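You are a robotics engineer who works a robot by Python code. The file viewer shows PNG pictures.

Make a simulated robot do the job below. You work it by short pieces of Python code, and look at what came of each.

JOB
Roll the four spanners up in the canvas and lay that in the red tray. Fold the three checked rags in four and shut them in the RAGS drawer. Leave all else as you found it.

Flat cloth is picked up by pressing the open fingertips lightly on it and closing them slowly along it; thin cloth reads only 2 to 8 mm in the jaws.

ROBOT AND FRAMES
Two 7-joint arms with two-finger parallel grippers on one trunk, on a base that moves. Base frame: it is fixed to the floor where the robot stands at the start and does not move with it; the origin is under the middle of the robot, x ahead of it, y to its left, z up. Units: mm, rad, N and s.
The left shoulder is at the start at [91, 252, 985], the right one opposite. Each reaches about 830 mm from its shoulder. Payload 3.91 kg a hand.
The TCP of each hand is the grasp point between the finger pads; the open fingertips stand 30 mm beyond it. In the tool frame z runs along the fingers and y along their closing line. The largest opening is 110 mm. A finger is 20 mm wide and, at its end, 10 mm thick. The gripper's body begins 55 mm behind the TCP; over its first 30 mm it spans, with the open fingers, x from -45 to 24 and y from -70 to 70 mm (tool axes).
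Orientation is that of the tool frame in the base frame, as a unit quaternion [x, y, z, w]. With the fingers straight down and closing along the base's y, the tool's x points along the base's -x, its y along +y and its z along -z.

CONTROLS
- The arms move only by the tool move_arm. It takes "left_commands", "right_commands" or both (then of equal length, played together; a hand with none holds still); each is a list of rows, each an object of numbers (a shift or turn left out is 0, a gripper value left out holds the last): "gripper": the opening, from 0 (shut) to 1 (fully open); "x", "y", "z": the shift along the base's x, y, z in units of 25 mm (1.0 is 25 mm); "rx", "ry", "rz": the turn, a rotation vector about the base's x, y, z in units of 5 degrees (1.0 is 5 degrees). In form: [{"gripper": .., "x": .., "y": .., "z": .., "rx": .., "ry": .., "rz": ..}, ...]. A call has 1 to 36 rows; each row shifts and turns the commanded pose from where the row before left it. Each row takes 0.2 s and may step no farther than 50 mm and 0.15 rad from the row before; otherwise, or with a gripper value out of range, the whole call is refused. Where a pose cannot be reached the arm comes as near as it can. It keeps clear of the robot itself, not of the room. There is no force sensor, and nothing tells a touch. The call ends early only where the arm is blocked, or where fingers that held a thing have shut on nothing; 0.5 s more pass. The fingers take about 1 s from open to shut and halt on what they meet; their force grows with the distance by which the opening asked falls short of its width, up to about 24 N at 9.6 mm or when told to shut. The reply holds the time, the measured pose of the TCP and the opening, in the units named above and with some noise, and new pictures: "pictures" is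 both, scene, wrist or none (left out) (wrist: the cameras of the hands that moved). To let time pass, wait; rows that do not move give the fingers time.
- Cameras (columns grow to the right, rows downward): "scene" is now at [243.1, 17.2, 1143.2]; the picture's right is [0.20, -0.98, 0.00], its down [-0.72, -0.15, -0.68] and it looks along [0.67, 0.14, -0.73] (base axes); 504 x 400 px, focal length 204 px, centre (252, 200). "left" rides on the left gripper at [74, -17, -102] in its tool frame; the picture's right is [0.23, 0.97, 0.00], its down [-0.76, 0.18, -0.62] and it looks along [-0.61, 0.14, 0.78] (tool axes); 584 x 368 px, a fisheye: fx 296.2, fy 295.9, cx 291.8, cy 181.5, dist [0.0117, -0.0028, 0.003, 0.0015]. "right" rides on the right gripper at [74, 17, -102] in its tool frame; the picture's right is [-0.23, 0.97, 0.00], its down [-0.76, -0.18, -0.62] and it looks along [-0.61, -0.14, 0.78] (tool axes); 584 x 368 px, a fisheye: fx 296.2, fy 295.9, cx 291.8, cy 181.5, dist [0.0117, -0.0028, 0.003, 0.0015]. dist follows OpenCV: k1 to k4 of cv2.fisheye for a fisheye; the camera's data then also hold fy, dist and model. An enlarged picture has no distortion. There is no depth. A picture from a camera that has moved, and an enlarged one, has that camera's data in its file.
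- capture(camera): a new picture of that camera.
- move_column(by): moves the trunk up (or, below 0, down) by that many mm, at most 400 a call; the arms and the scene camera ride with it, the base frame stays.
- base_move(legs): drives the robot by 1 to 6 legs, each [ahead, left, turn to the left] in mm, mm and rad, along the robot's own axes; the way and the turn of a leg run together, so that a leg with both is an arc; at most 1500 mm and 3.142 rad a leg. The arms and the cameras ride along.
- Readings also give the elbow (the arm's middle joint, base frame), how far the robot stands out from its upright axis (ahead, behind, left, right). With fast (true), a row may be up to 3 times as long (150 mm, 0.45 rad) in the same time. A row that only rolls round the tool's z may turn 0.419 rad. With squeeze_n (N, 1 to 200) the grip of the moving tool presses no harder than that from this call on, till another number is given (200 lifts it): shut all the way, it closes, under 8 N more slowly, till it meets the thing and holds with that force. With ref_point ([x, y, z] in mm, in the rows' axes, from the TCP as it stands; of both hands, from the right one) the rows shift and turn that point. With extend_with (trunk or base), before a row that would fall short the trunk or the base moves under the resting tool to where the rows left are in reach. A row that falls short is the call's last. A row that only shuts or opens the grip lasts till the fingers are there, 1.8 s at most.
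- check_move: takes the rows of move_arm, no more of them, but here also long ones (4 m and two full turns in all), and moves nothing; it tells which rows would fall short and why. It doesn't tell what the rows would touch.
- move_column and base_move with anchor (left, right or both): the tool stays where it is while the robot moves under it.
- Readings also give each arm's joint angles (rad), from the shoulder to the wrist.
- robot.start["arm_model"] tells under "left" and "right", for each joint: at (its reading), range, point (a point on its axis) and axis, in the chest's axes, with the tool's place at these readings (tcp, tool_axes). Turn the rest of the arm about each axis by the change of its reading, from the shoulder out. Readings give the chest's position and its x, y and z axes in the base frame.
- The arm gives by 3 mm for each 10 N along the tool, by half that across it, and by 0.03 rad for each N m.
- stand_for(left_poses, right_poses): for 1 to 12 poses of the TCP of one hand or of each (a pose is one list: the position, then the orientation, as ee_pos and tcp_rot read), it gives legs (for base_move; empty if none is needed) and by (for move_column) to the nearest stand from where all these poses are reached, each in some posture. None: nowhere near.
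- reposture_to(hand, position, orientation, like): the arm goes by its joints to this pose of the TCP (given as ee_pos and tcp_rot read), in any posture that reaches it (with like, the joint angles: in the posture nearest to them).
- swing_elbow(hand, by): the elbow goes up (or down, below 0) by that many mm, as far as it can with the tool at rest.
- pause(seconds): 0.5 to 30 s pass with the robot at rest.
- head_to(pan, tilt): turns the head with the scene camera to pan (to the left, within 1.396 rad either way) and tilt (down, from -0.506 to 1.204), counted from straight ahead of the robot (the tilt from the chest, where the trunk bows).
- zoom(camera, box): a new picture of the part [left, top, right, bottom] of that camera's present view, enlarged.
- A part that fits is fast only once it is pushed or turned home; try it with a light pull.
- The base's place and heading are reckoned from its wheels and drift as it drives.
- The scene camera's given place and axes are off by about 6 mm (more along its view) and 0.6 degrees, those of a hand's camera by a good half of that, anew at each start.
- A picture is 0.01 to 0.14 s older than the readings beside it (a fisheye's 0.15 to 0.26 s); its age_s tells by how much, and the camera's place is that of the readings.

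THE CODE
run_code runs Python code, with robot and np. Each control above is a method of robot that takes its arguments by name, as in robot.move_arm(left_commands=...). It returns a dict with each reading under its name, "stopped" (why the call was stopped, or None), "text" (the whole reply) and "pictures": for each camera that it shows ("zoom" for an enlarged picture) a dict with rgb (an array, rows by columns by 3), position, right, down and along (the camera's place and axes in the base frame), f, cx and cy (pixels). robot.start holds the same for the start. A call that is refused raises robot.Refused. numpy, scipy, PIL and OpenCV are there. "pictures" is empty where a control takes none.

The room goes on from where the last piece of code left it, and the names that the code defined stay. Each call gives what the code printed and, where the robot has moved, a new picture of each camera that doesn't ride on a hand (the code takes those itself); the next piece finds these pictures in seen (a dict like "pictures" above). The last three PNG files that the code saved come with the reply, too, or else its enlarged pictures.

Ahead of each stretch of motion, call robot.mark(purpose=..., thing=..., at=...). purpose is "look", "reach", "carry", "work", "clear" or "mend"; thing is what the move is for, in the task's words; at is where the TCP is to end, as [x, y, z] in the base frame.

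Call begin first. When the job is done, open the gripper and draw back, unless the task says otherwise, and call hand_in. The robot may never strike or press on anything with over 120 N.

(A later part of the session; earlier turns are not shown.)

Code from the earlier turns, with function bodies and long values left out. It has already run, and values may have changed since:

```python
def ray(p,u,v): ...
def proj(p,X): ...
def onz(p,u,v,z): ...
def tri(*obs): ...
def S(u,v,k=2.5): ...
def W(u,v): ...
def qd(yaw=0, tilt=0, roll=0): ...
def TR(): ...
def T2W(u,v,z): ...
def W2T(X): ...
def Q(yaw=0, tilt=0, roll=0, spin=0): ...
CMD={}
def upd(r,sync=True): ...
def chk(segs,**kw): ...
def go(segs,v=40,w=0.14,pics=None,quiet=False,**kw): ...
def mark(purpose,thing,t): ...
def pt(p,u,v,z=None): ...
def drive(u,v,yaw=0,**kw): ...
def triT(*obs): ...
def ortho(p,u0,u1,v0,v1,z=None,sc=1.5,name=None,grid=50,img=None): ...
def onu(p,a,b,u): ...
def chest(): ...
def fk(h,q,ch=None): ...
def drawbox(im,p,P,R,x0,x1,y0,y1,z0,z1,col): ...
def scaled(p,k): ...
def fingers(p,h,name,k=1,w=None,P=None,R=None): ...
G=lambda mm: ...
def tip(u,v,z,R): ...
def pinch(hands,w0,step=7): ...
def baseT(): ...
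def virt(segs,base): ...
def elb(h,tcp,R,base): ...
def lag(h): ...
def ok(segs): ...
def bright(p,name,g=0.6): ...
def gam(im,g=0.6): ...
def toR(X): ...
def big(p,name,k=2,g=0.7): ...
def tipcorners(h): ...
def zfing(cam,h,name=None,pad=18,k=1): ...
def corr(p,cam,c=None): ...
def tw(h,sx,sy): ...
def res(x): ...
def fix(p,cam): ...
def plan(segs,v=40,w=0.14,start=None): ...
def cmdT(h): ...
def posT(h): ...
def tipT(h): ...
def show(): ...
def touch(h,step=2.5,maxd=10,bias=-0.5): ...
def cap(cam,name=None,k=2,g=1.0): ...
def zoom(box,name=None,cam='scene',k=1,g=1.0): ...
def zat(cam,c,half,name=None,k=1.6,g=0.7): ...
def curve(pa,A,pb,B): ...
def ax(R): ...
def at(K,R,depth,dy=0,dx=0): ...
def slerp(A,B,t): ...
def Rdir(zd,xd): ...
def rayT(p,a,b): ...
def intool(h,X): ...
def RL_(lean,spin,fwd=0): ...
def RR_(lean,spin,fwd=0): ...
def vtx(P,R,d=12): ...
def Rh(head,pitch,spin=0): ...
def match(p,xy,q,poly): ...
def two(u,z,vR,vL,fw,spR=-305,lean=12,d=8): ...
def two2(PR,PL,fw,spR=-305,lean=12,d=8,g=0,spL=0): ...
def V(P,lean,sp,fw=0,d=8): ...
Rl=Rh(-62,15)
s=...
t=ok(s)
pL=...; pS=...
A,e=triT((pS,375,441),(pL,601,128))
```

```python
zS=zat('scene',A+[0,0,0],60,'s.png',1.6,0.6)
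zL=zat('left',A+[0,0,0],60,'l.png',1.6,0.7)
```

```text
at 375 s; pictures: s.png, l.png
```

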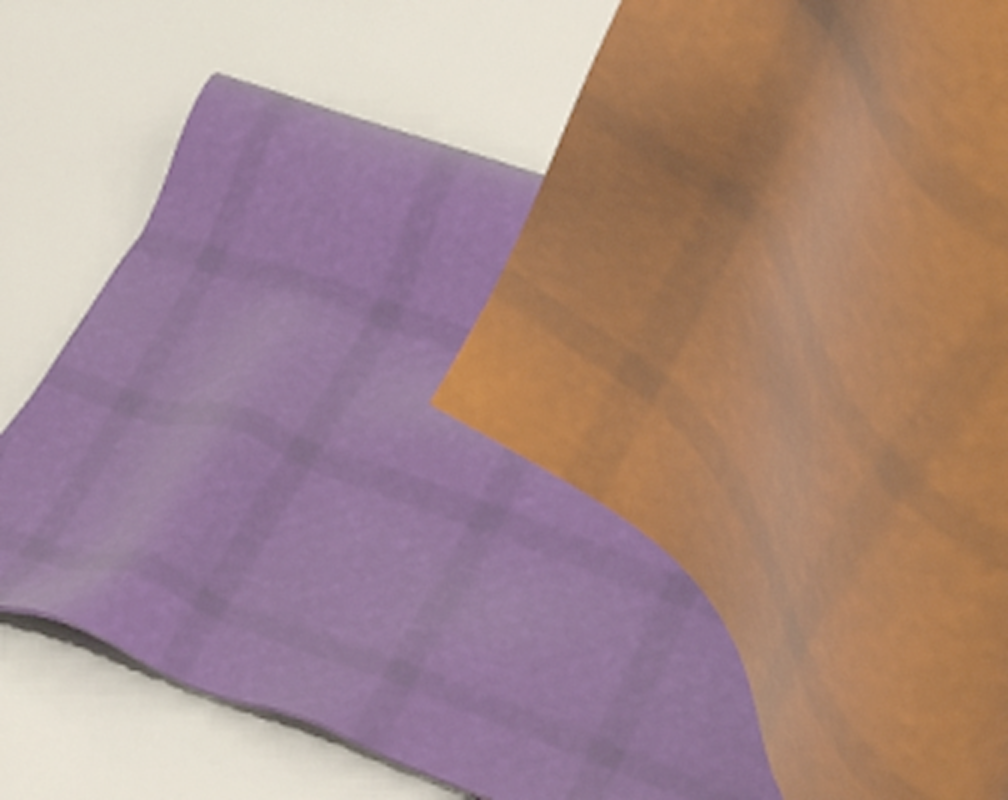

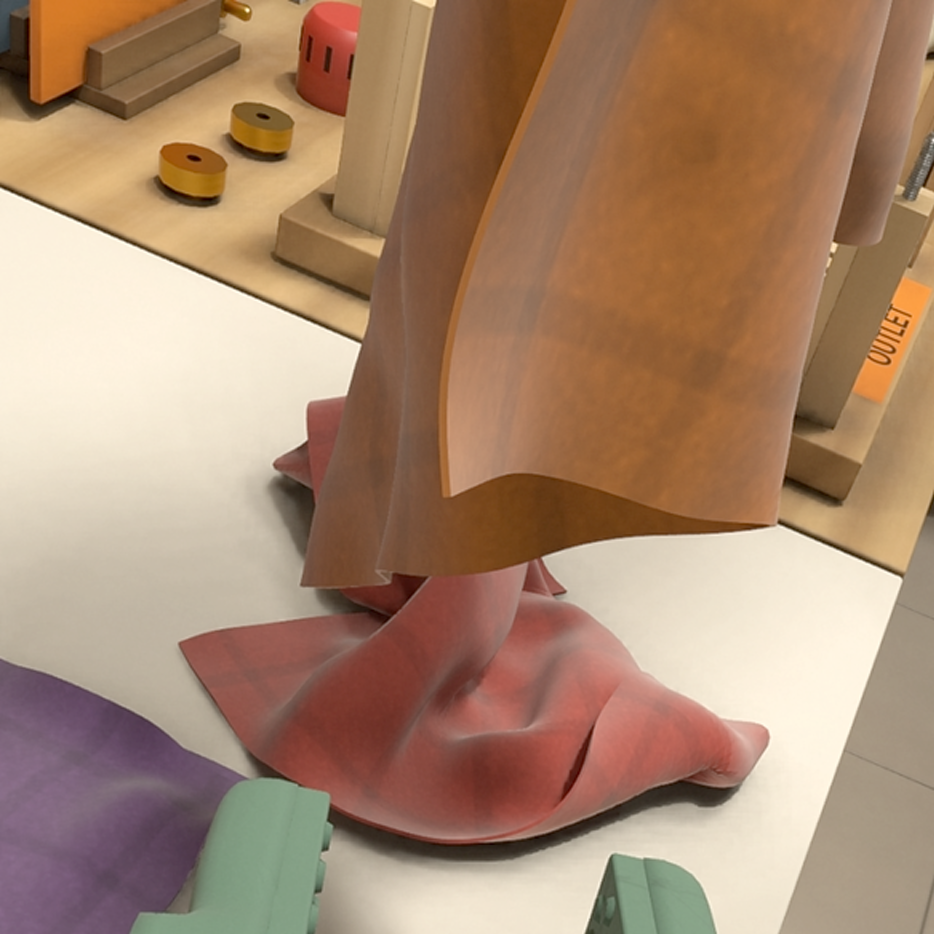

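```python
A,e=triT((zS,432,404),(zL,449,497));print(A,e)
bl=[(449,497),(480,482),(515,474),(570,484),(650,510),(776,524)]
for xy in [(500,448),(590,495),(690,580)]: print(xy,match(zS,xy,zL,bl))
el=[(449,497),(443,420),(452,320),(490,200),(570,0)]
for xy in [(475,330),(520,235),(570,115)]: print(xy,match(zS,xy,zL,el))
print(triT((zS,643,378),(zL,515,315)))
```

```text
[ 83.  420.7 967. ] [1.2, 1.2]
(500, 448) (np.float64(0.7), array([ 85. , 411.5, 961.2]), array([449., 497.]))
(590, 495) (np.float64(0.6), array([ 87.9, 399.7, 954.2]), array([449., 497.]))
(690, 580) (np.float64(0.0), array([ 82.5, 383.5, 952. ]), array([512., 475.]))
(475, 330) (np.float64(0.1), array([ 87.4, 415.9, 979.9]), array([448., 370.]))
(520, 235) (np.float64(0.1), array([ 88.2, 410.1, 998.6]), array([490., 200.]))
(570, 115) (np.float64(2.0), array([  86.9,  403.8, 1020.3]), array([570.,   0.]))
(array([ 86.6, 392.8, 980. ]), [1.1, 1.1])
at 375 s; pictures: none, as the robot has not moved
```

```python
Rg=Rh(-78,12)
s=[dict(L=(at(A,Rg,-25,0,2),Rg,G(28)),v=25),dict(L=(at(A,Rg,16,-1,2),Rg,G(28)),v=14)]
t=ok(s);print(t)
if t.startswith('every'):
    mark('reach','orange rag, second corner',s[-1]['L'][0])
    go(s+[dict(L=(None,None,0))])
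    zS=zat('scene',A,60,'s.png',1.6,0.6)
    zL=zoom((215,30,385,180),'l.png','left',1.6,0.7)
```

```text
every row is in reach
t 377.1  base [-423.4  250.6   -0.5] out [560.0, 280.0, 600.0, 310.0]
  left tip [ 87.5 405.  966. ] err [ 0.1 -0.2  0.3] w 1.9 elbow [-226.  768. 1006.] q [1.072, 0.993, -0.764, 1.799, -0.812, 0.801, -1.272]
  right tip [  92.2  328.1 1186.7] err [ 0.4 -0.3 -0.3] w 2.4 elbow [ -95.   50. 1338.] q [2.615, -0.08, -1.724, 1.021, 2.133, -1.597, 2.318]
at 378 s; pictures: scene, s.png, l.png
```

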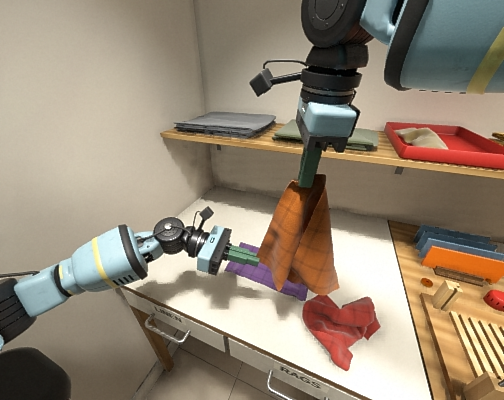

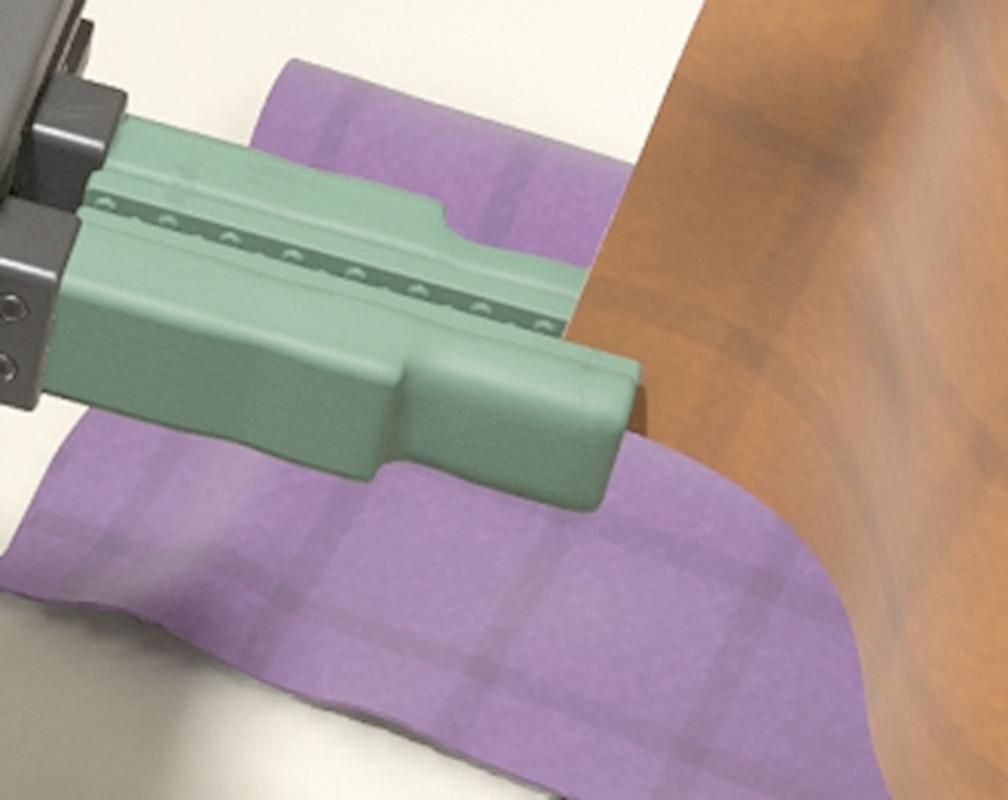

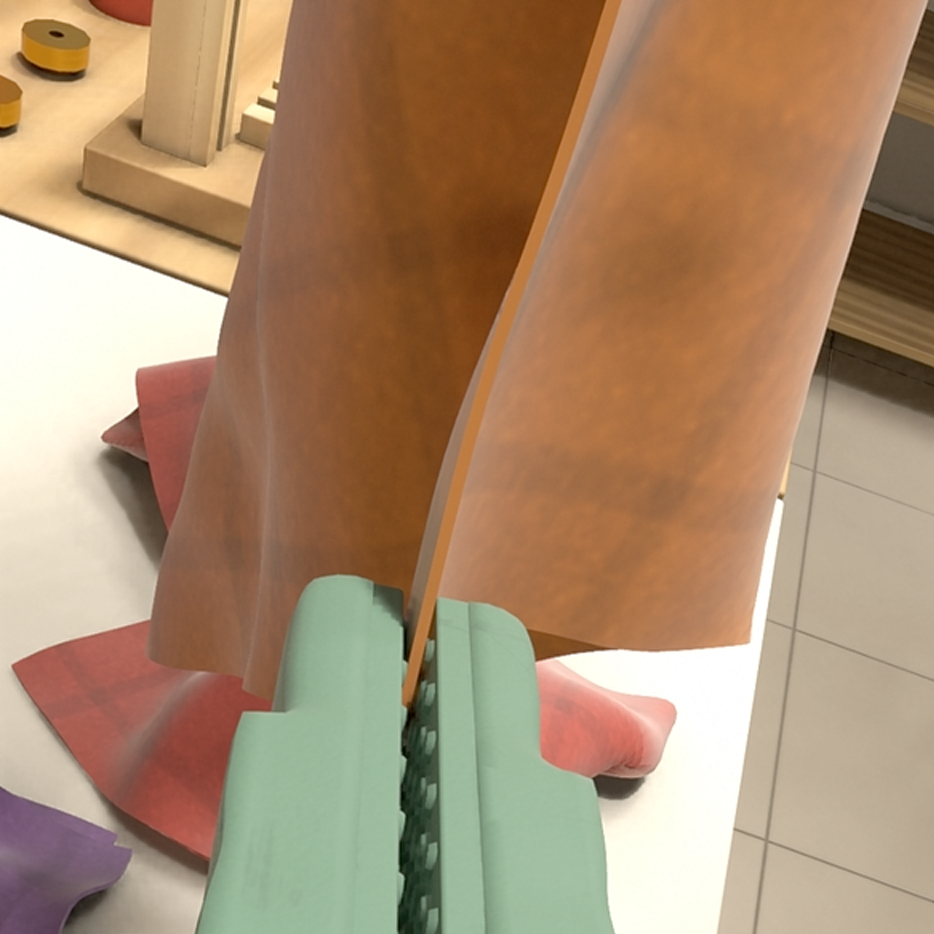

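```python
def HR(P,R,g=0): return (at(P,R,10,0,-17),R,g)      # P = where the held edge vertex next to the ear is to be
def HL(P,R,d=15,g=0): return (vtx(P,R,d),R,g)
print('ref now',tipT('right')+ax(CMD['right'][1])[0]*17-ax(CMD['right'][1])[2]*10)
sp=[dict(L=HL((65,490,995),Rh(-82,28)),R=HR((70,355,1180),RR_(12,-20,5))),
    dict(L=HL((35,575,1050),Rh(-84,52)),R=HR((35,372,1145),RR_(22,-12,8))),
    dict(L=HL((0,620,1105),RL_(15,0,10)),R=HR((0,384,1105),RR_(30,-8,10)))]
dr=[dict(L=HL((12,620,1062),RL_(15,0,10)),R=HR((12,384,1062),RR_(30,-8,10))),
    dict(L=HL((58,620,1012),RL_(15,0,12)),R=HR((58,384,1012),RR_(30,-8,12))),
    dict(L=HL((158,620,917),RL_(15,0,20)),R=HR((158,384,917),RR_(30,-8,15)))]
fb=[dict(L=HL((115,620,897),RL_(15,0,26)),R=HR((118,384,897),RR_(24,-18,15))),
    dict(L=HL((57,620,855),RL_(15,0,33)),R=HR((62,384,852),RR_(15,-32,8))),
    dict(L=HL((8,620,807),RL_(15,0,38)),R=HR((12,386,803),RR_(8,-45,0)))]
print(ok(sp));print(ok(sp+dr+fb))
print(pt(pS,217,506,782),pt(pS,577,642,782))
```

```text
ref now [  85.40161564  343.16753021 1197.37096898]
every row is in reach
every row is in reach
[161.6 556.5 782. ] [155.7 285.8 782. ]
at 378 s; pictures: scene
```

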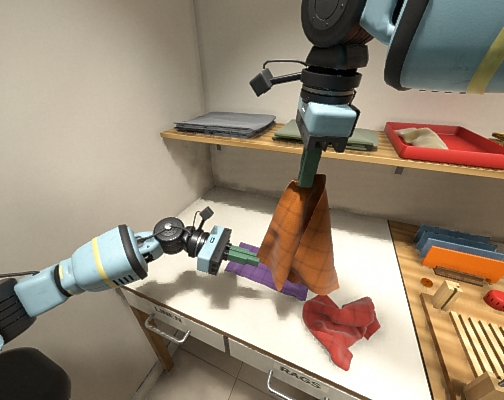

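```python
mark('work','orange rag: spread it',sp[-1]['L'][0])
go(sp,v=30,w=0.14)
pS=zat('scene',(0,490,970),240,'s.png',1.6,0.7)
pL=cap('left','l.png',2,0.7)
pR=cap('right','r.png',2,0.7)
```

```text
t 380.4  base [-423.4  250.6   -0.5] out [470.0, 280.0, 640.0, 340.0]
  left tip [   2.6  616.2 1091. ] err [0.2 0.1 0.2] w 1.8 elbow [-258.  818. 1145.] q [1.698, 1.325, -0.738, 1.986, -1.311, 1.785, -0.874]
  right tip [   5.7  375.5 1088. ] err [ 0.5  1.  -0.6] w 2.4 elbow [ -78.  -40. 1314.] q [2.527, 0.192, -1.763, 1.798, 1.902, -0.853, 2.957]
at 383 s; pictures: scene, s.png, l.png, r.png
```

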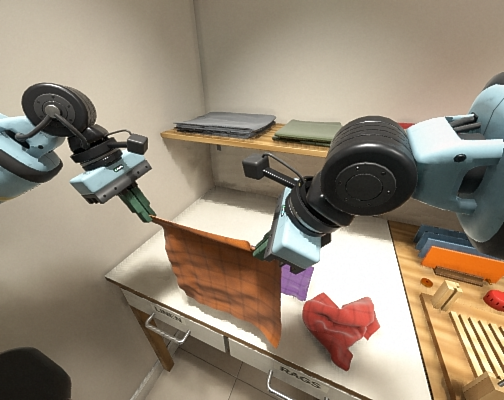

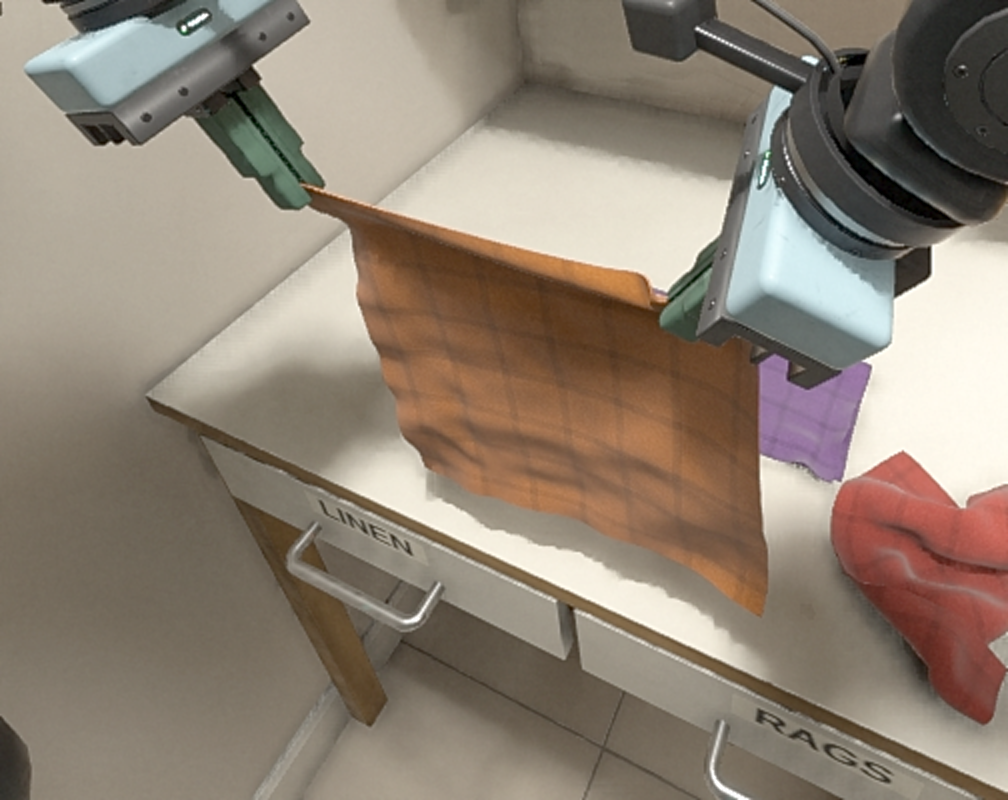

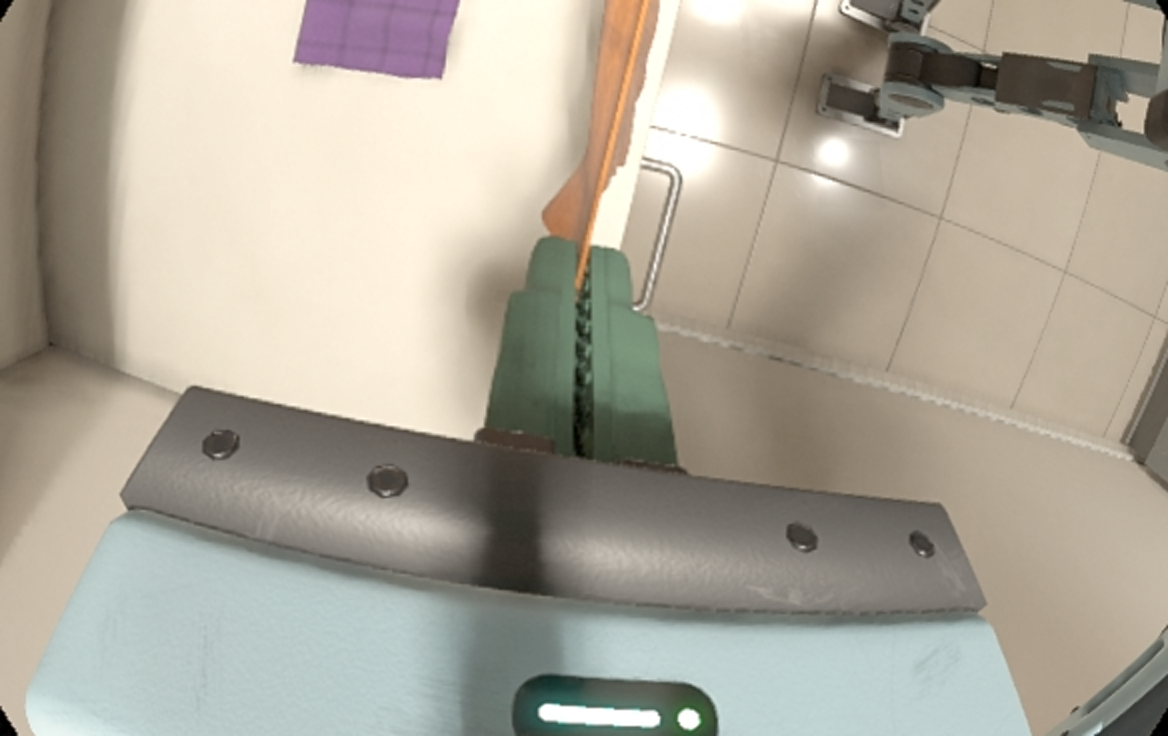

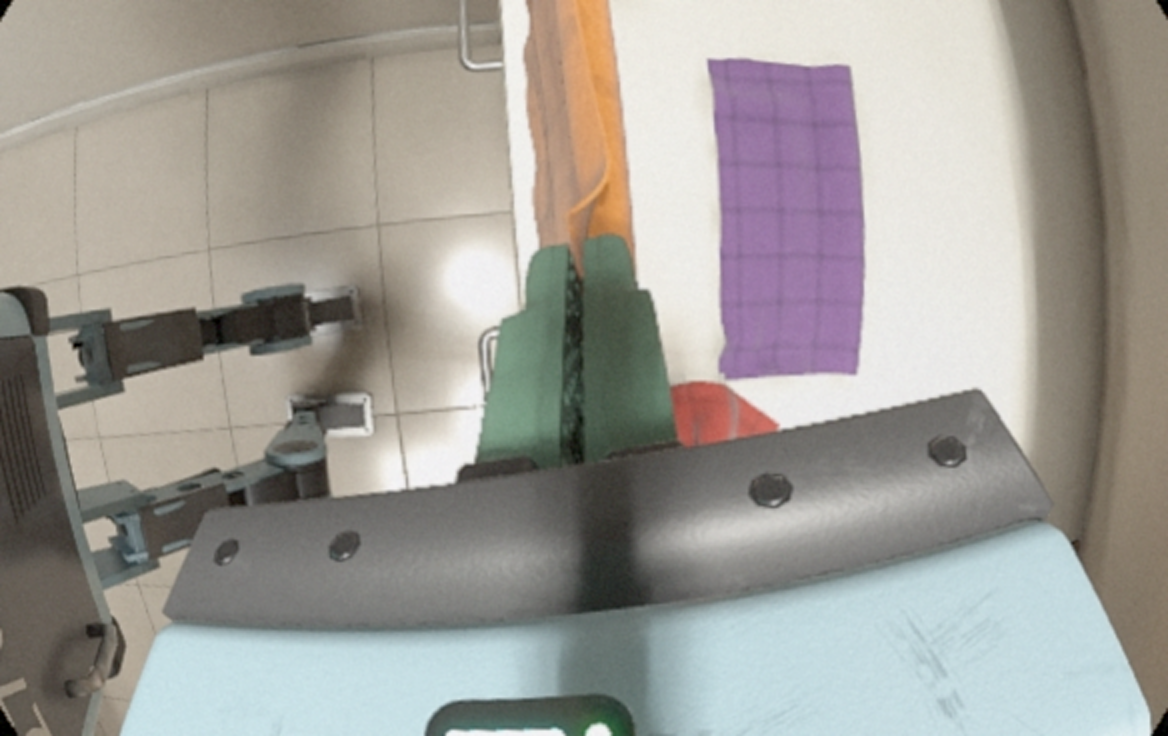

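```python
pS=zat('scene',(0,490,970),240,'s.png',1.6,0.7)
zL=zoom((230,0,400,150),'l.png','left',1.6,0.7)
dr=[dict(L=HL((-22,616,1075),RL_(15,0,10)),R=HR((-22,386,1075),RR_(30,-10,10))),
    dict(L=HL((-20,616,1035),RL_(15,0,10)),R=HR((-20,386,1035),RR_(30,-10,10))),
    dict(L=HL((50,616,1000),RL_(15,0,12)),R=HR((50,386,1000),RR_(30,-10,12))),
    dict(L=HL((155,616,917),RL_(15,0,20)),R=HR((155,386,917),RR_(30,-10,15)))]
print(ok(dr))
```

```text
every row is in reach
at 383 s; pictures: scene, s.png, l.png
```

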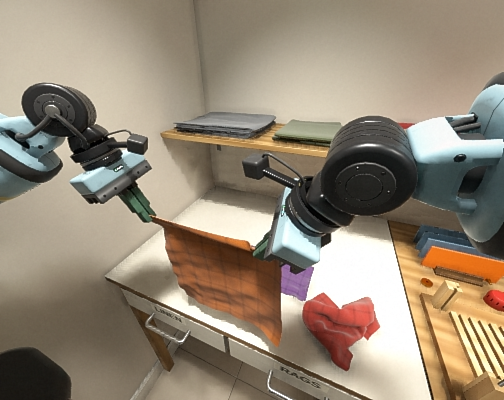

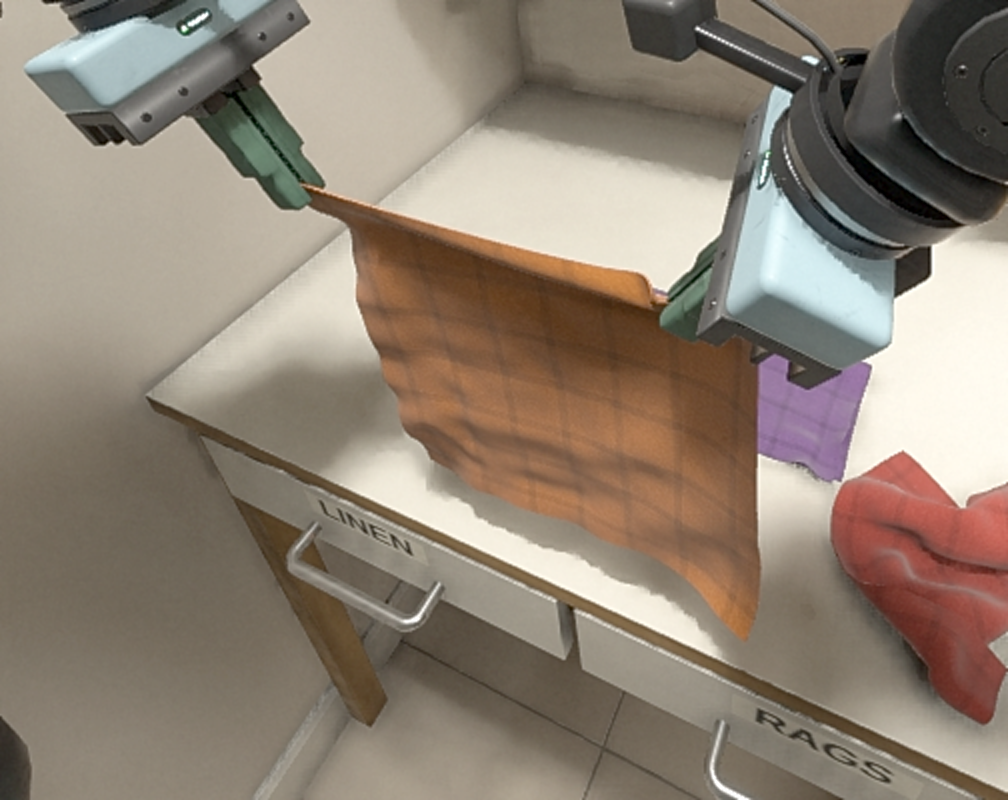

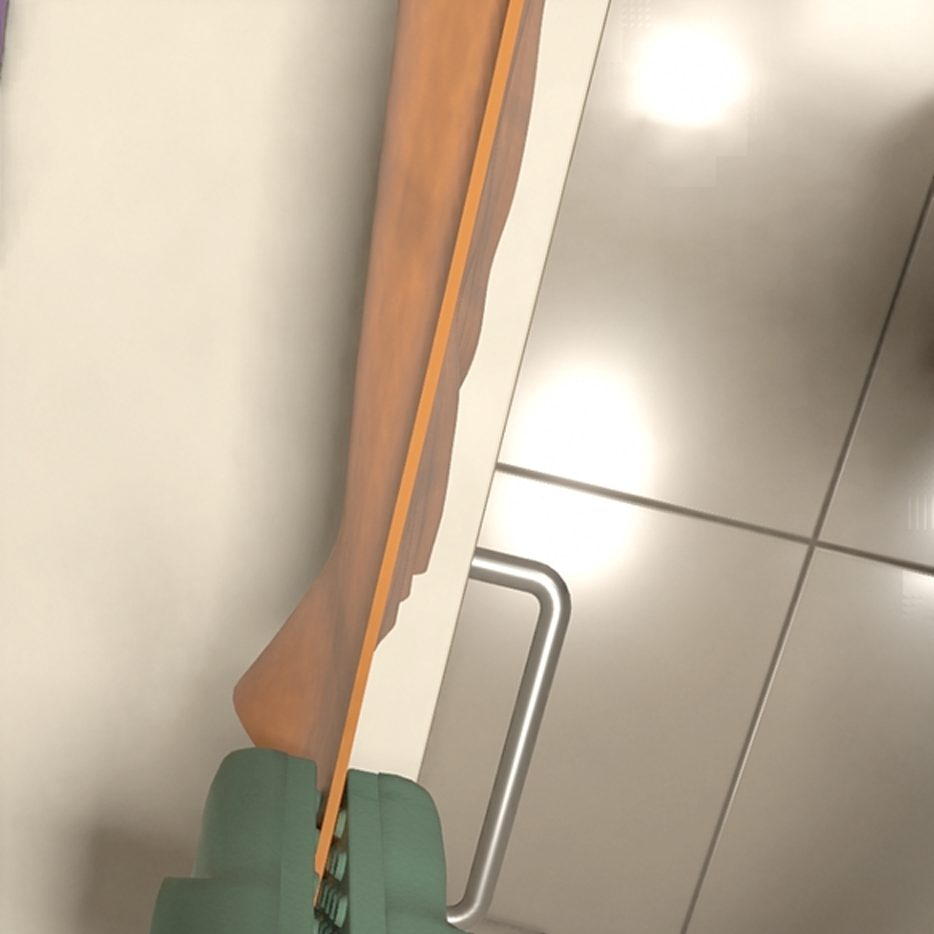

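```python
mark('work','orange rag: lay the lower half flat',dr[-1]['L'][0])
go(dr,v=22)
pS=zat('scene',(70,490,800),230,'s.png',1.6,0.7)
pL=cap('left','l.png',2,0.7)
pR=cap('right','r.png',2,0.7)
```

```text
t 386.6  base [-423.4  250.6   -0.5] out [630.0, 280.0, 610.0, 320.0]
  left tip [160.8 612.1 903.3] err [ 1. -0. -0.] w 1.8 elbow [-198.  780. 1073.] q [1.457, 1.07, -0.96, 1.62, -1.733, 1.274, -1.162]
  right tip [163.3 376.1 900.7] err [ 1.2 -0.5 -0.6] w 2.4 elbow [ -38.   17. 1193.] q [2.173, 0.01, -2.066, 1.253, 1.941, -0.586, 2.423]
at 387 s; pictures: scene, s.png, l.png, r.png
```

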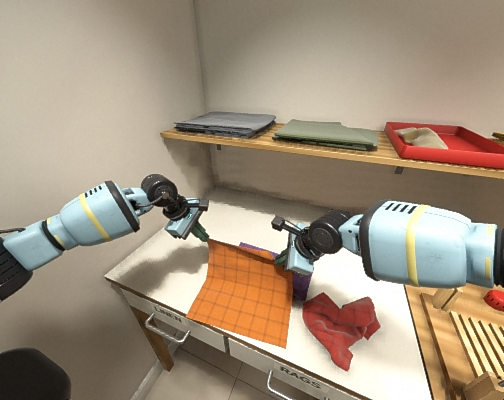

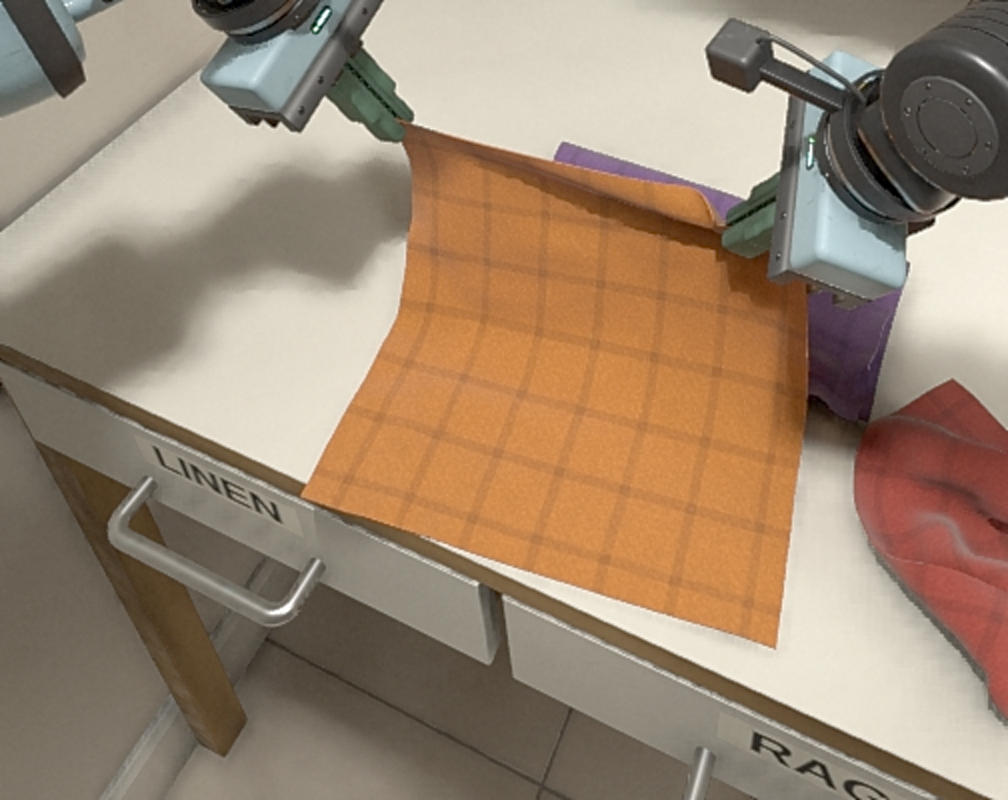

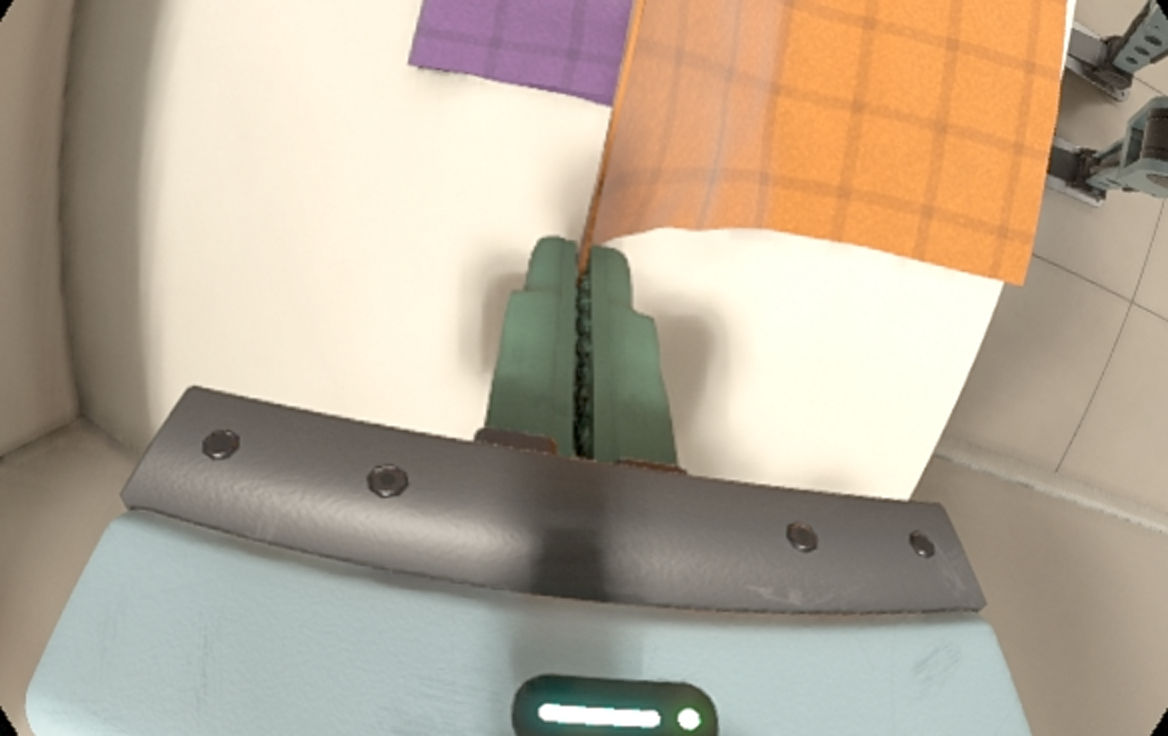

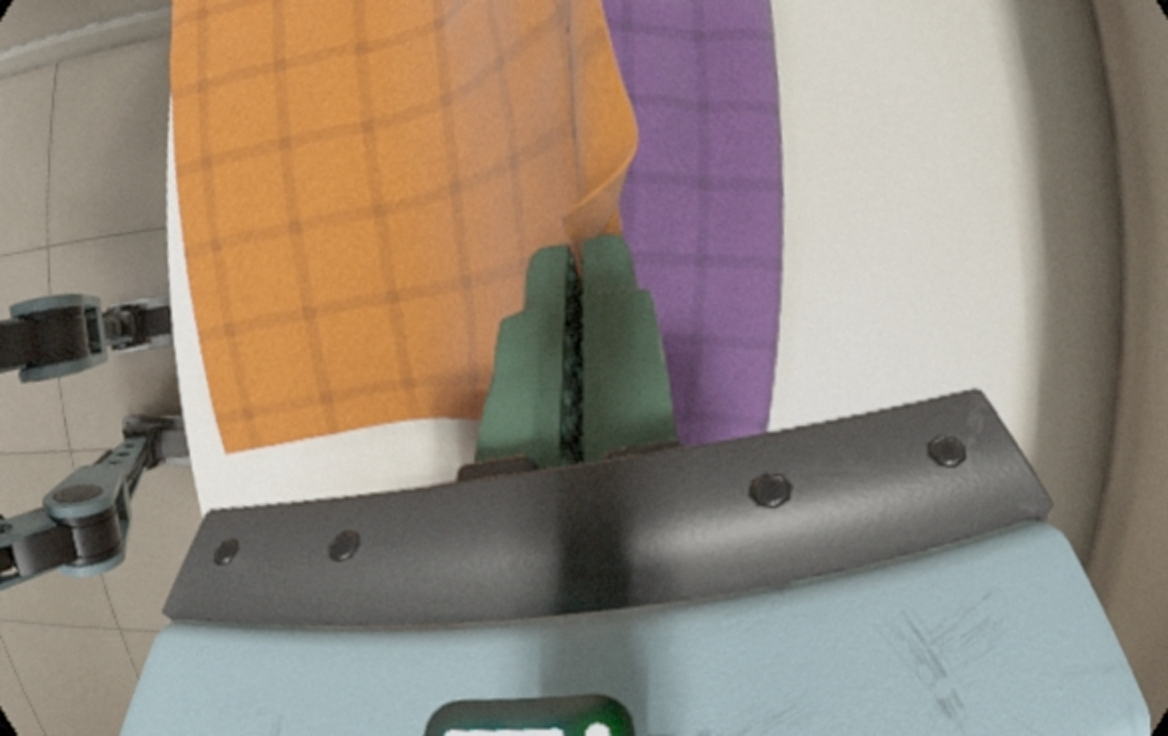

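```python
BL=pt(pS,302,497,780);BR=pt(pS,776,648,780);print(BL,BR,np.linalg.norm(BL-BR))
print(triT((pS,302,497),(pL,1024,285)),triT((pS,776,648),(pR,226,452)))
print(pt(pS,800,470,780),pt(pS,352,400,780))
zS=zat('scene',(163,390,905),50,'s.png',1.6,0.6)
zR=zoom((240,40,360,160),'r.png','right',1.6,0.6)
```

```text
[-15.1 578.6 780. ] [ 15.2 306.7 780. ] 273.583076962008
(array([-15.4, 579.8, 779.8]), [1.0, 1.0]) (array([ 14.6, 306.6, 781.2]), [0.1, 0.1])
[110.2 316.9 780. ] [ 46.4 588.2 780. ]
at 387 s; pictures: s.png, r.png
```

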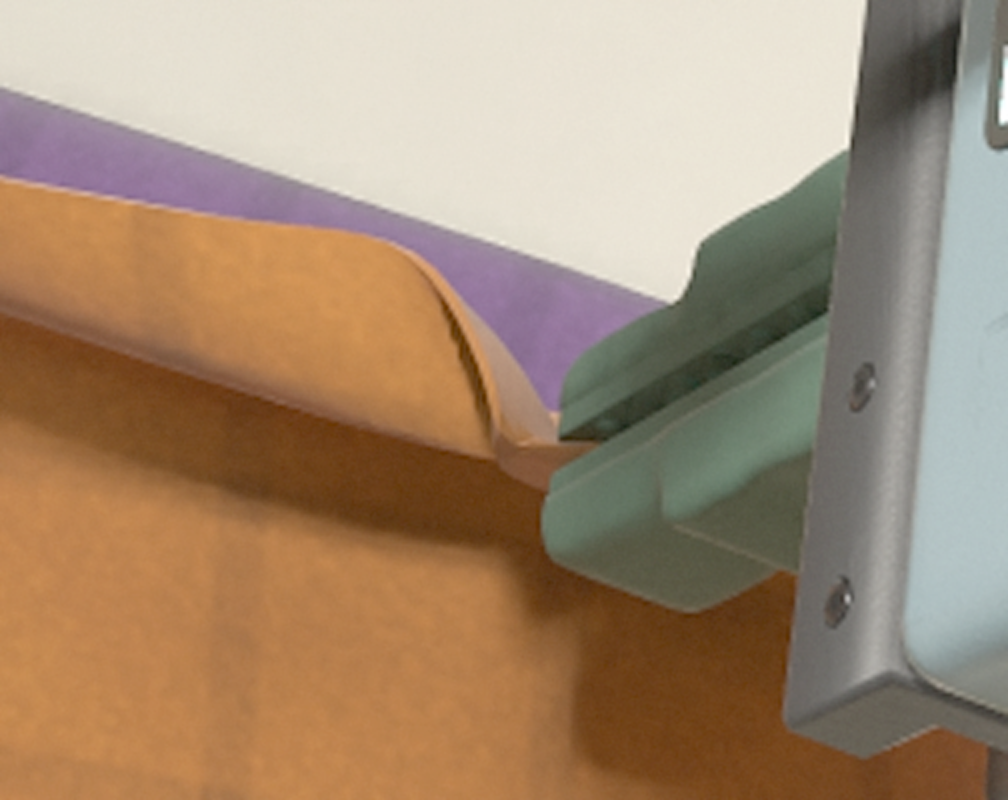

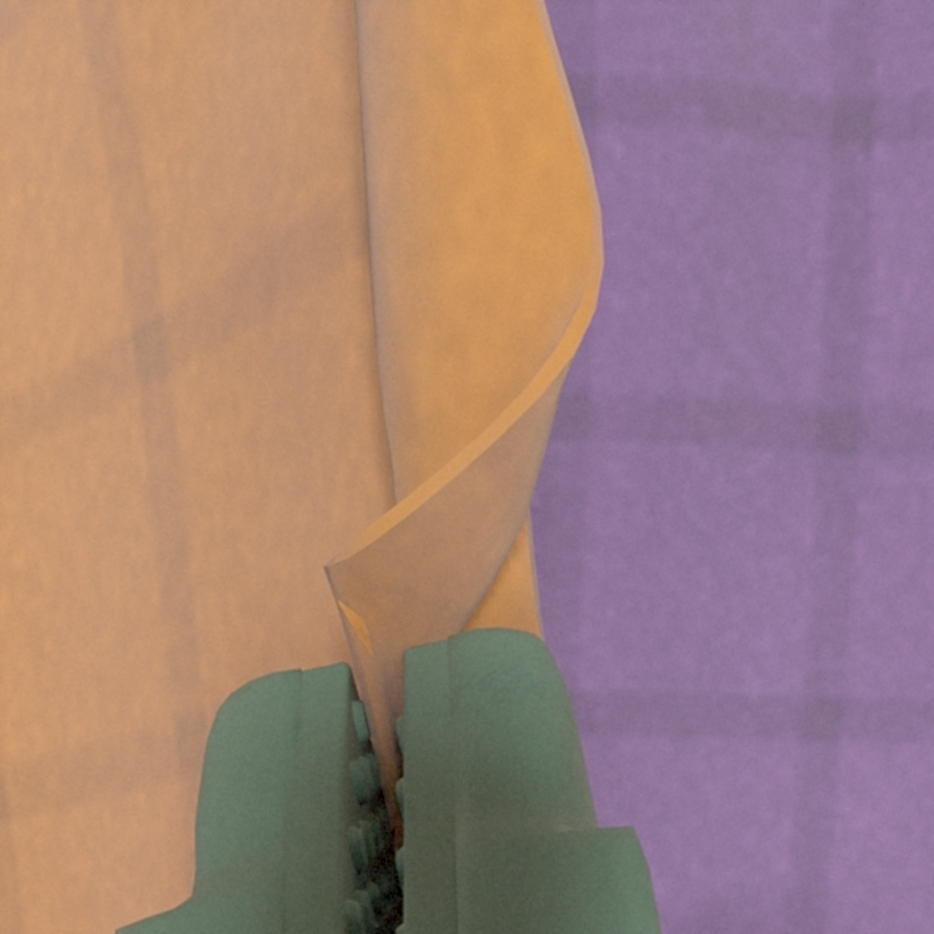

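```python
def TP(P,R,g=0): return (tip(*P,R),R,g)
fb=[dict(L=HL((105,602,897),RL_(15,-3,26)),R=TP((128,368,878),RR_(24,-22,13))),
    dict(L=HL((45,590,855),RL_(15,-5,33)),R=TP((80,358,835),RR_(14,-38,7))),
    dict(L=HL((-9,579,808),RL_(15,-6,38)),R=TP((40,348,793),RR_(6,-51,0)))]
t=ok(fb);print(t)
if t.startswith('every'):
    mark('work','orange rag: first fold',fb[-1]['L'][0])
    go(fb,v=22)
    pS=zat('scene',(60,450,800),200,'s.png',1.6,0.7)
    pL=cap('left','l.png',2,0.7)
    pR=cap('right','r.png',2,0.7)
```

```text
every row is in reach
t 390.4  base [-423.4  250.6   -0.5] out [520.0, 280.0, 650.0, 310.0]
  left tip [5.000e-01 5.745e+02 7.970e+02] err [ 0.6 -0.4  0.4] w 1.8 elbow [-323.  829. 1104.] q [0.841, 1.464, -1.065, 2.257, -2.674, 0.572, -0.276]
  right tip [ 40.2 348.1 792.7] err [ 0.2  0.1 -0.3] w 2.4 elbow [ -42.   68. 1163.] q [2.084, -0.145, -2.152, 1.332, 1.841, -0.918, 2.046]
at 391 s; pictures: scene, s.png, l.png, r.png
```

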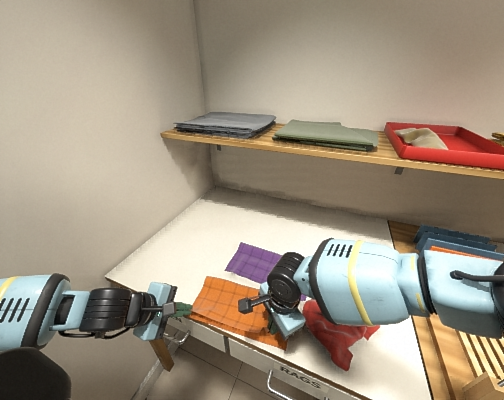

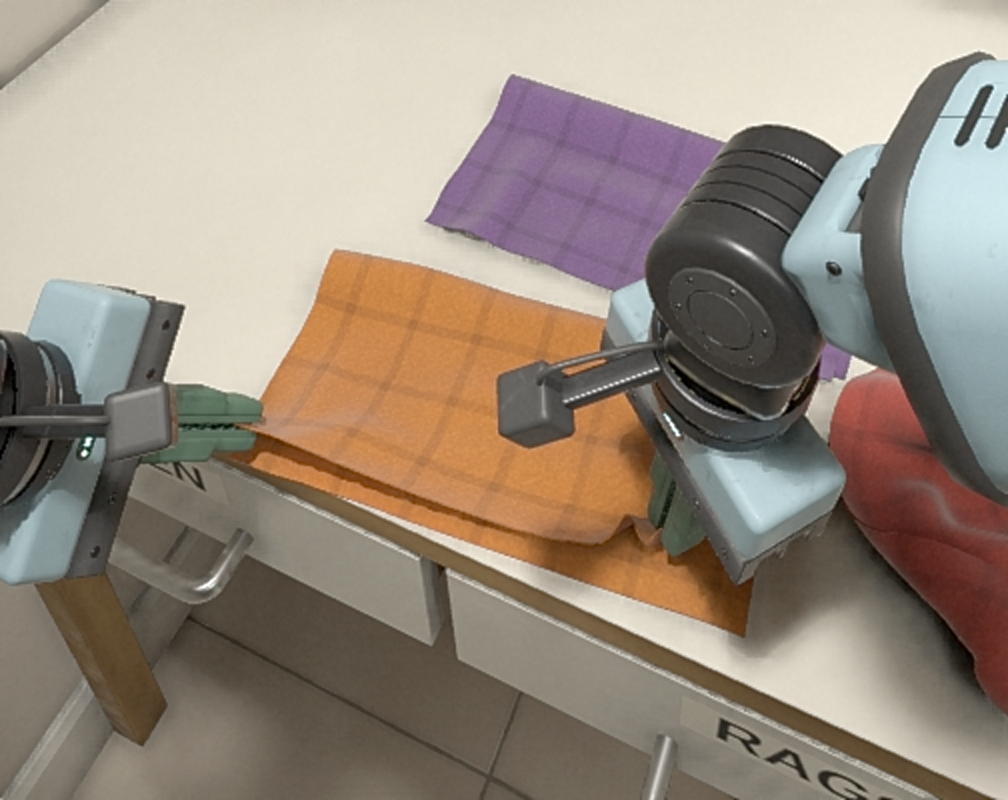

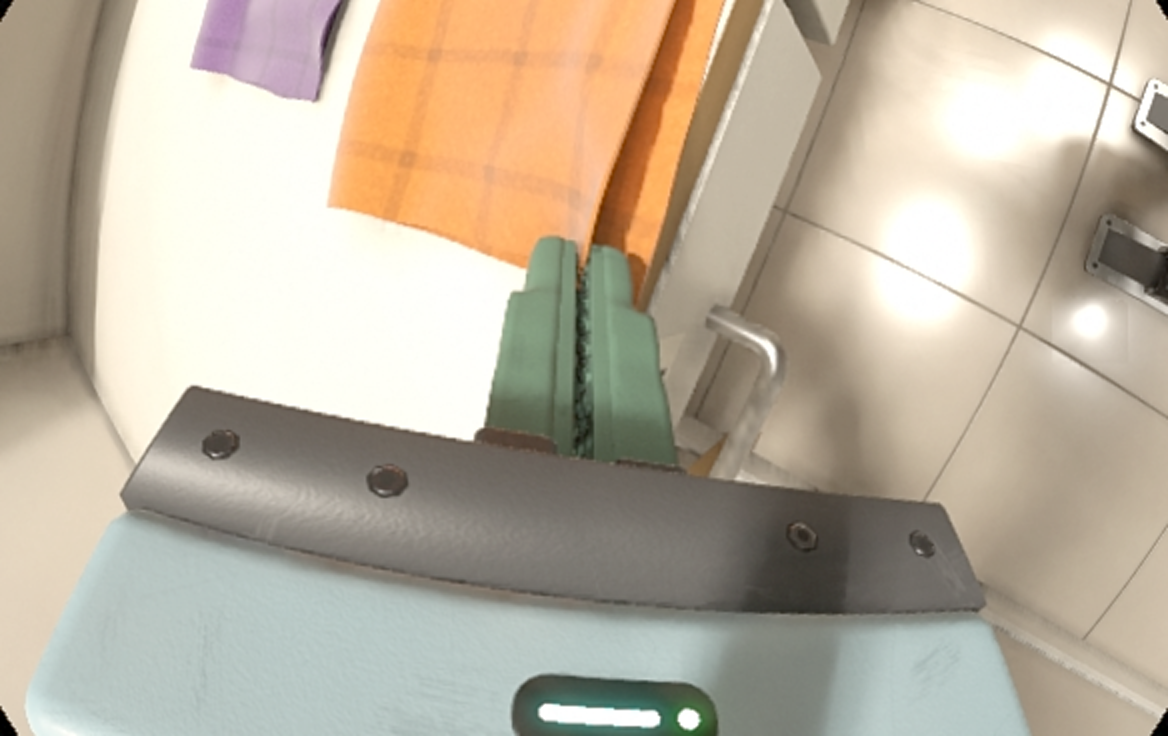

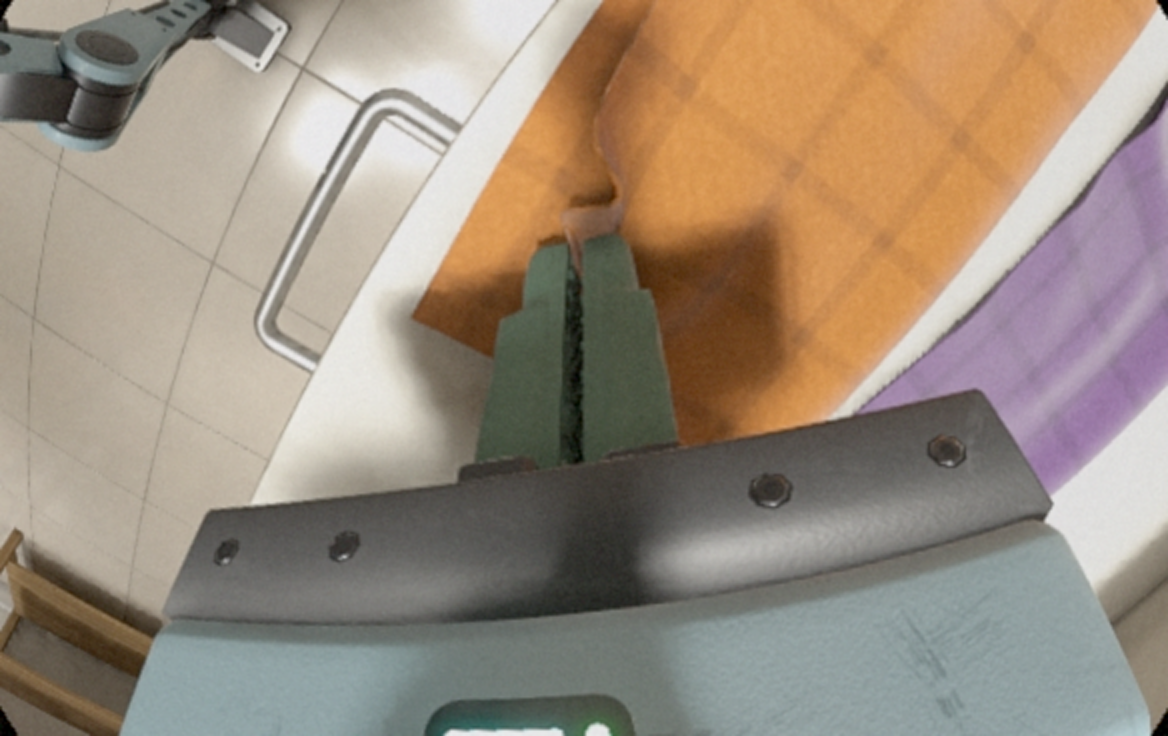

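```python
Rr=RR_(6,-51,0);Rl=RL_(15,-6,38)
s=[dict(L=HL((-15,578,808),Rl),R=TP((29,338,795),Rr),v=10),
   dict(L=(None,None,G(16)),R=TP((18,324,796),Rr,G(40)),n=4)]
t=ok(s);print(t)
go(s)
pS=zat('scene',(40,360,800),90,'s.png',1.6,0.7)
pR=zoom((200,30,400,230),'r.png','right',1.6,0.6)
```

```text
every row is in reach
t 392.1  base [-423.4  250.6   -0.5] out [500.0, 280.0, 650.0, 310.0]
  left tip [ -5.1 573.8 797. ] err [ 1.  -0.2  0.4] w 16.2 elbow [-325.  829. 1106.] q [0.827, 1.475, -1.065, 2.272, -2.704, 0.574, -0.248]
  right tip [ 18.7 323.9 795.3] err [ 0.6 -0.2 -0.7] w 40.0 elbow [ -39.   45. 1179.] q [2.135, -0.079, -2.176, 1.506, 1.778, -0.864, 2.152]
at 392 s; pictures: scene, s.png, r.png
```

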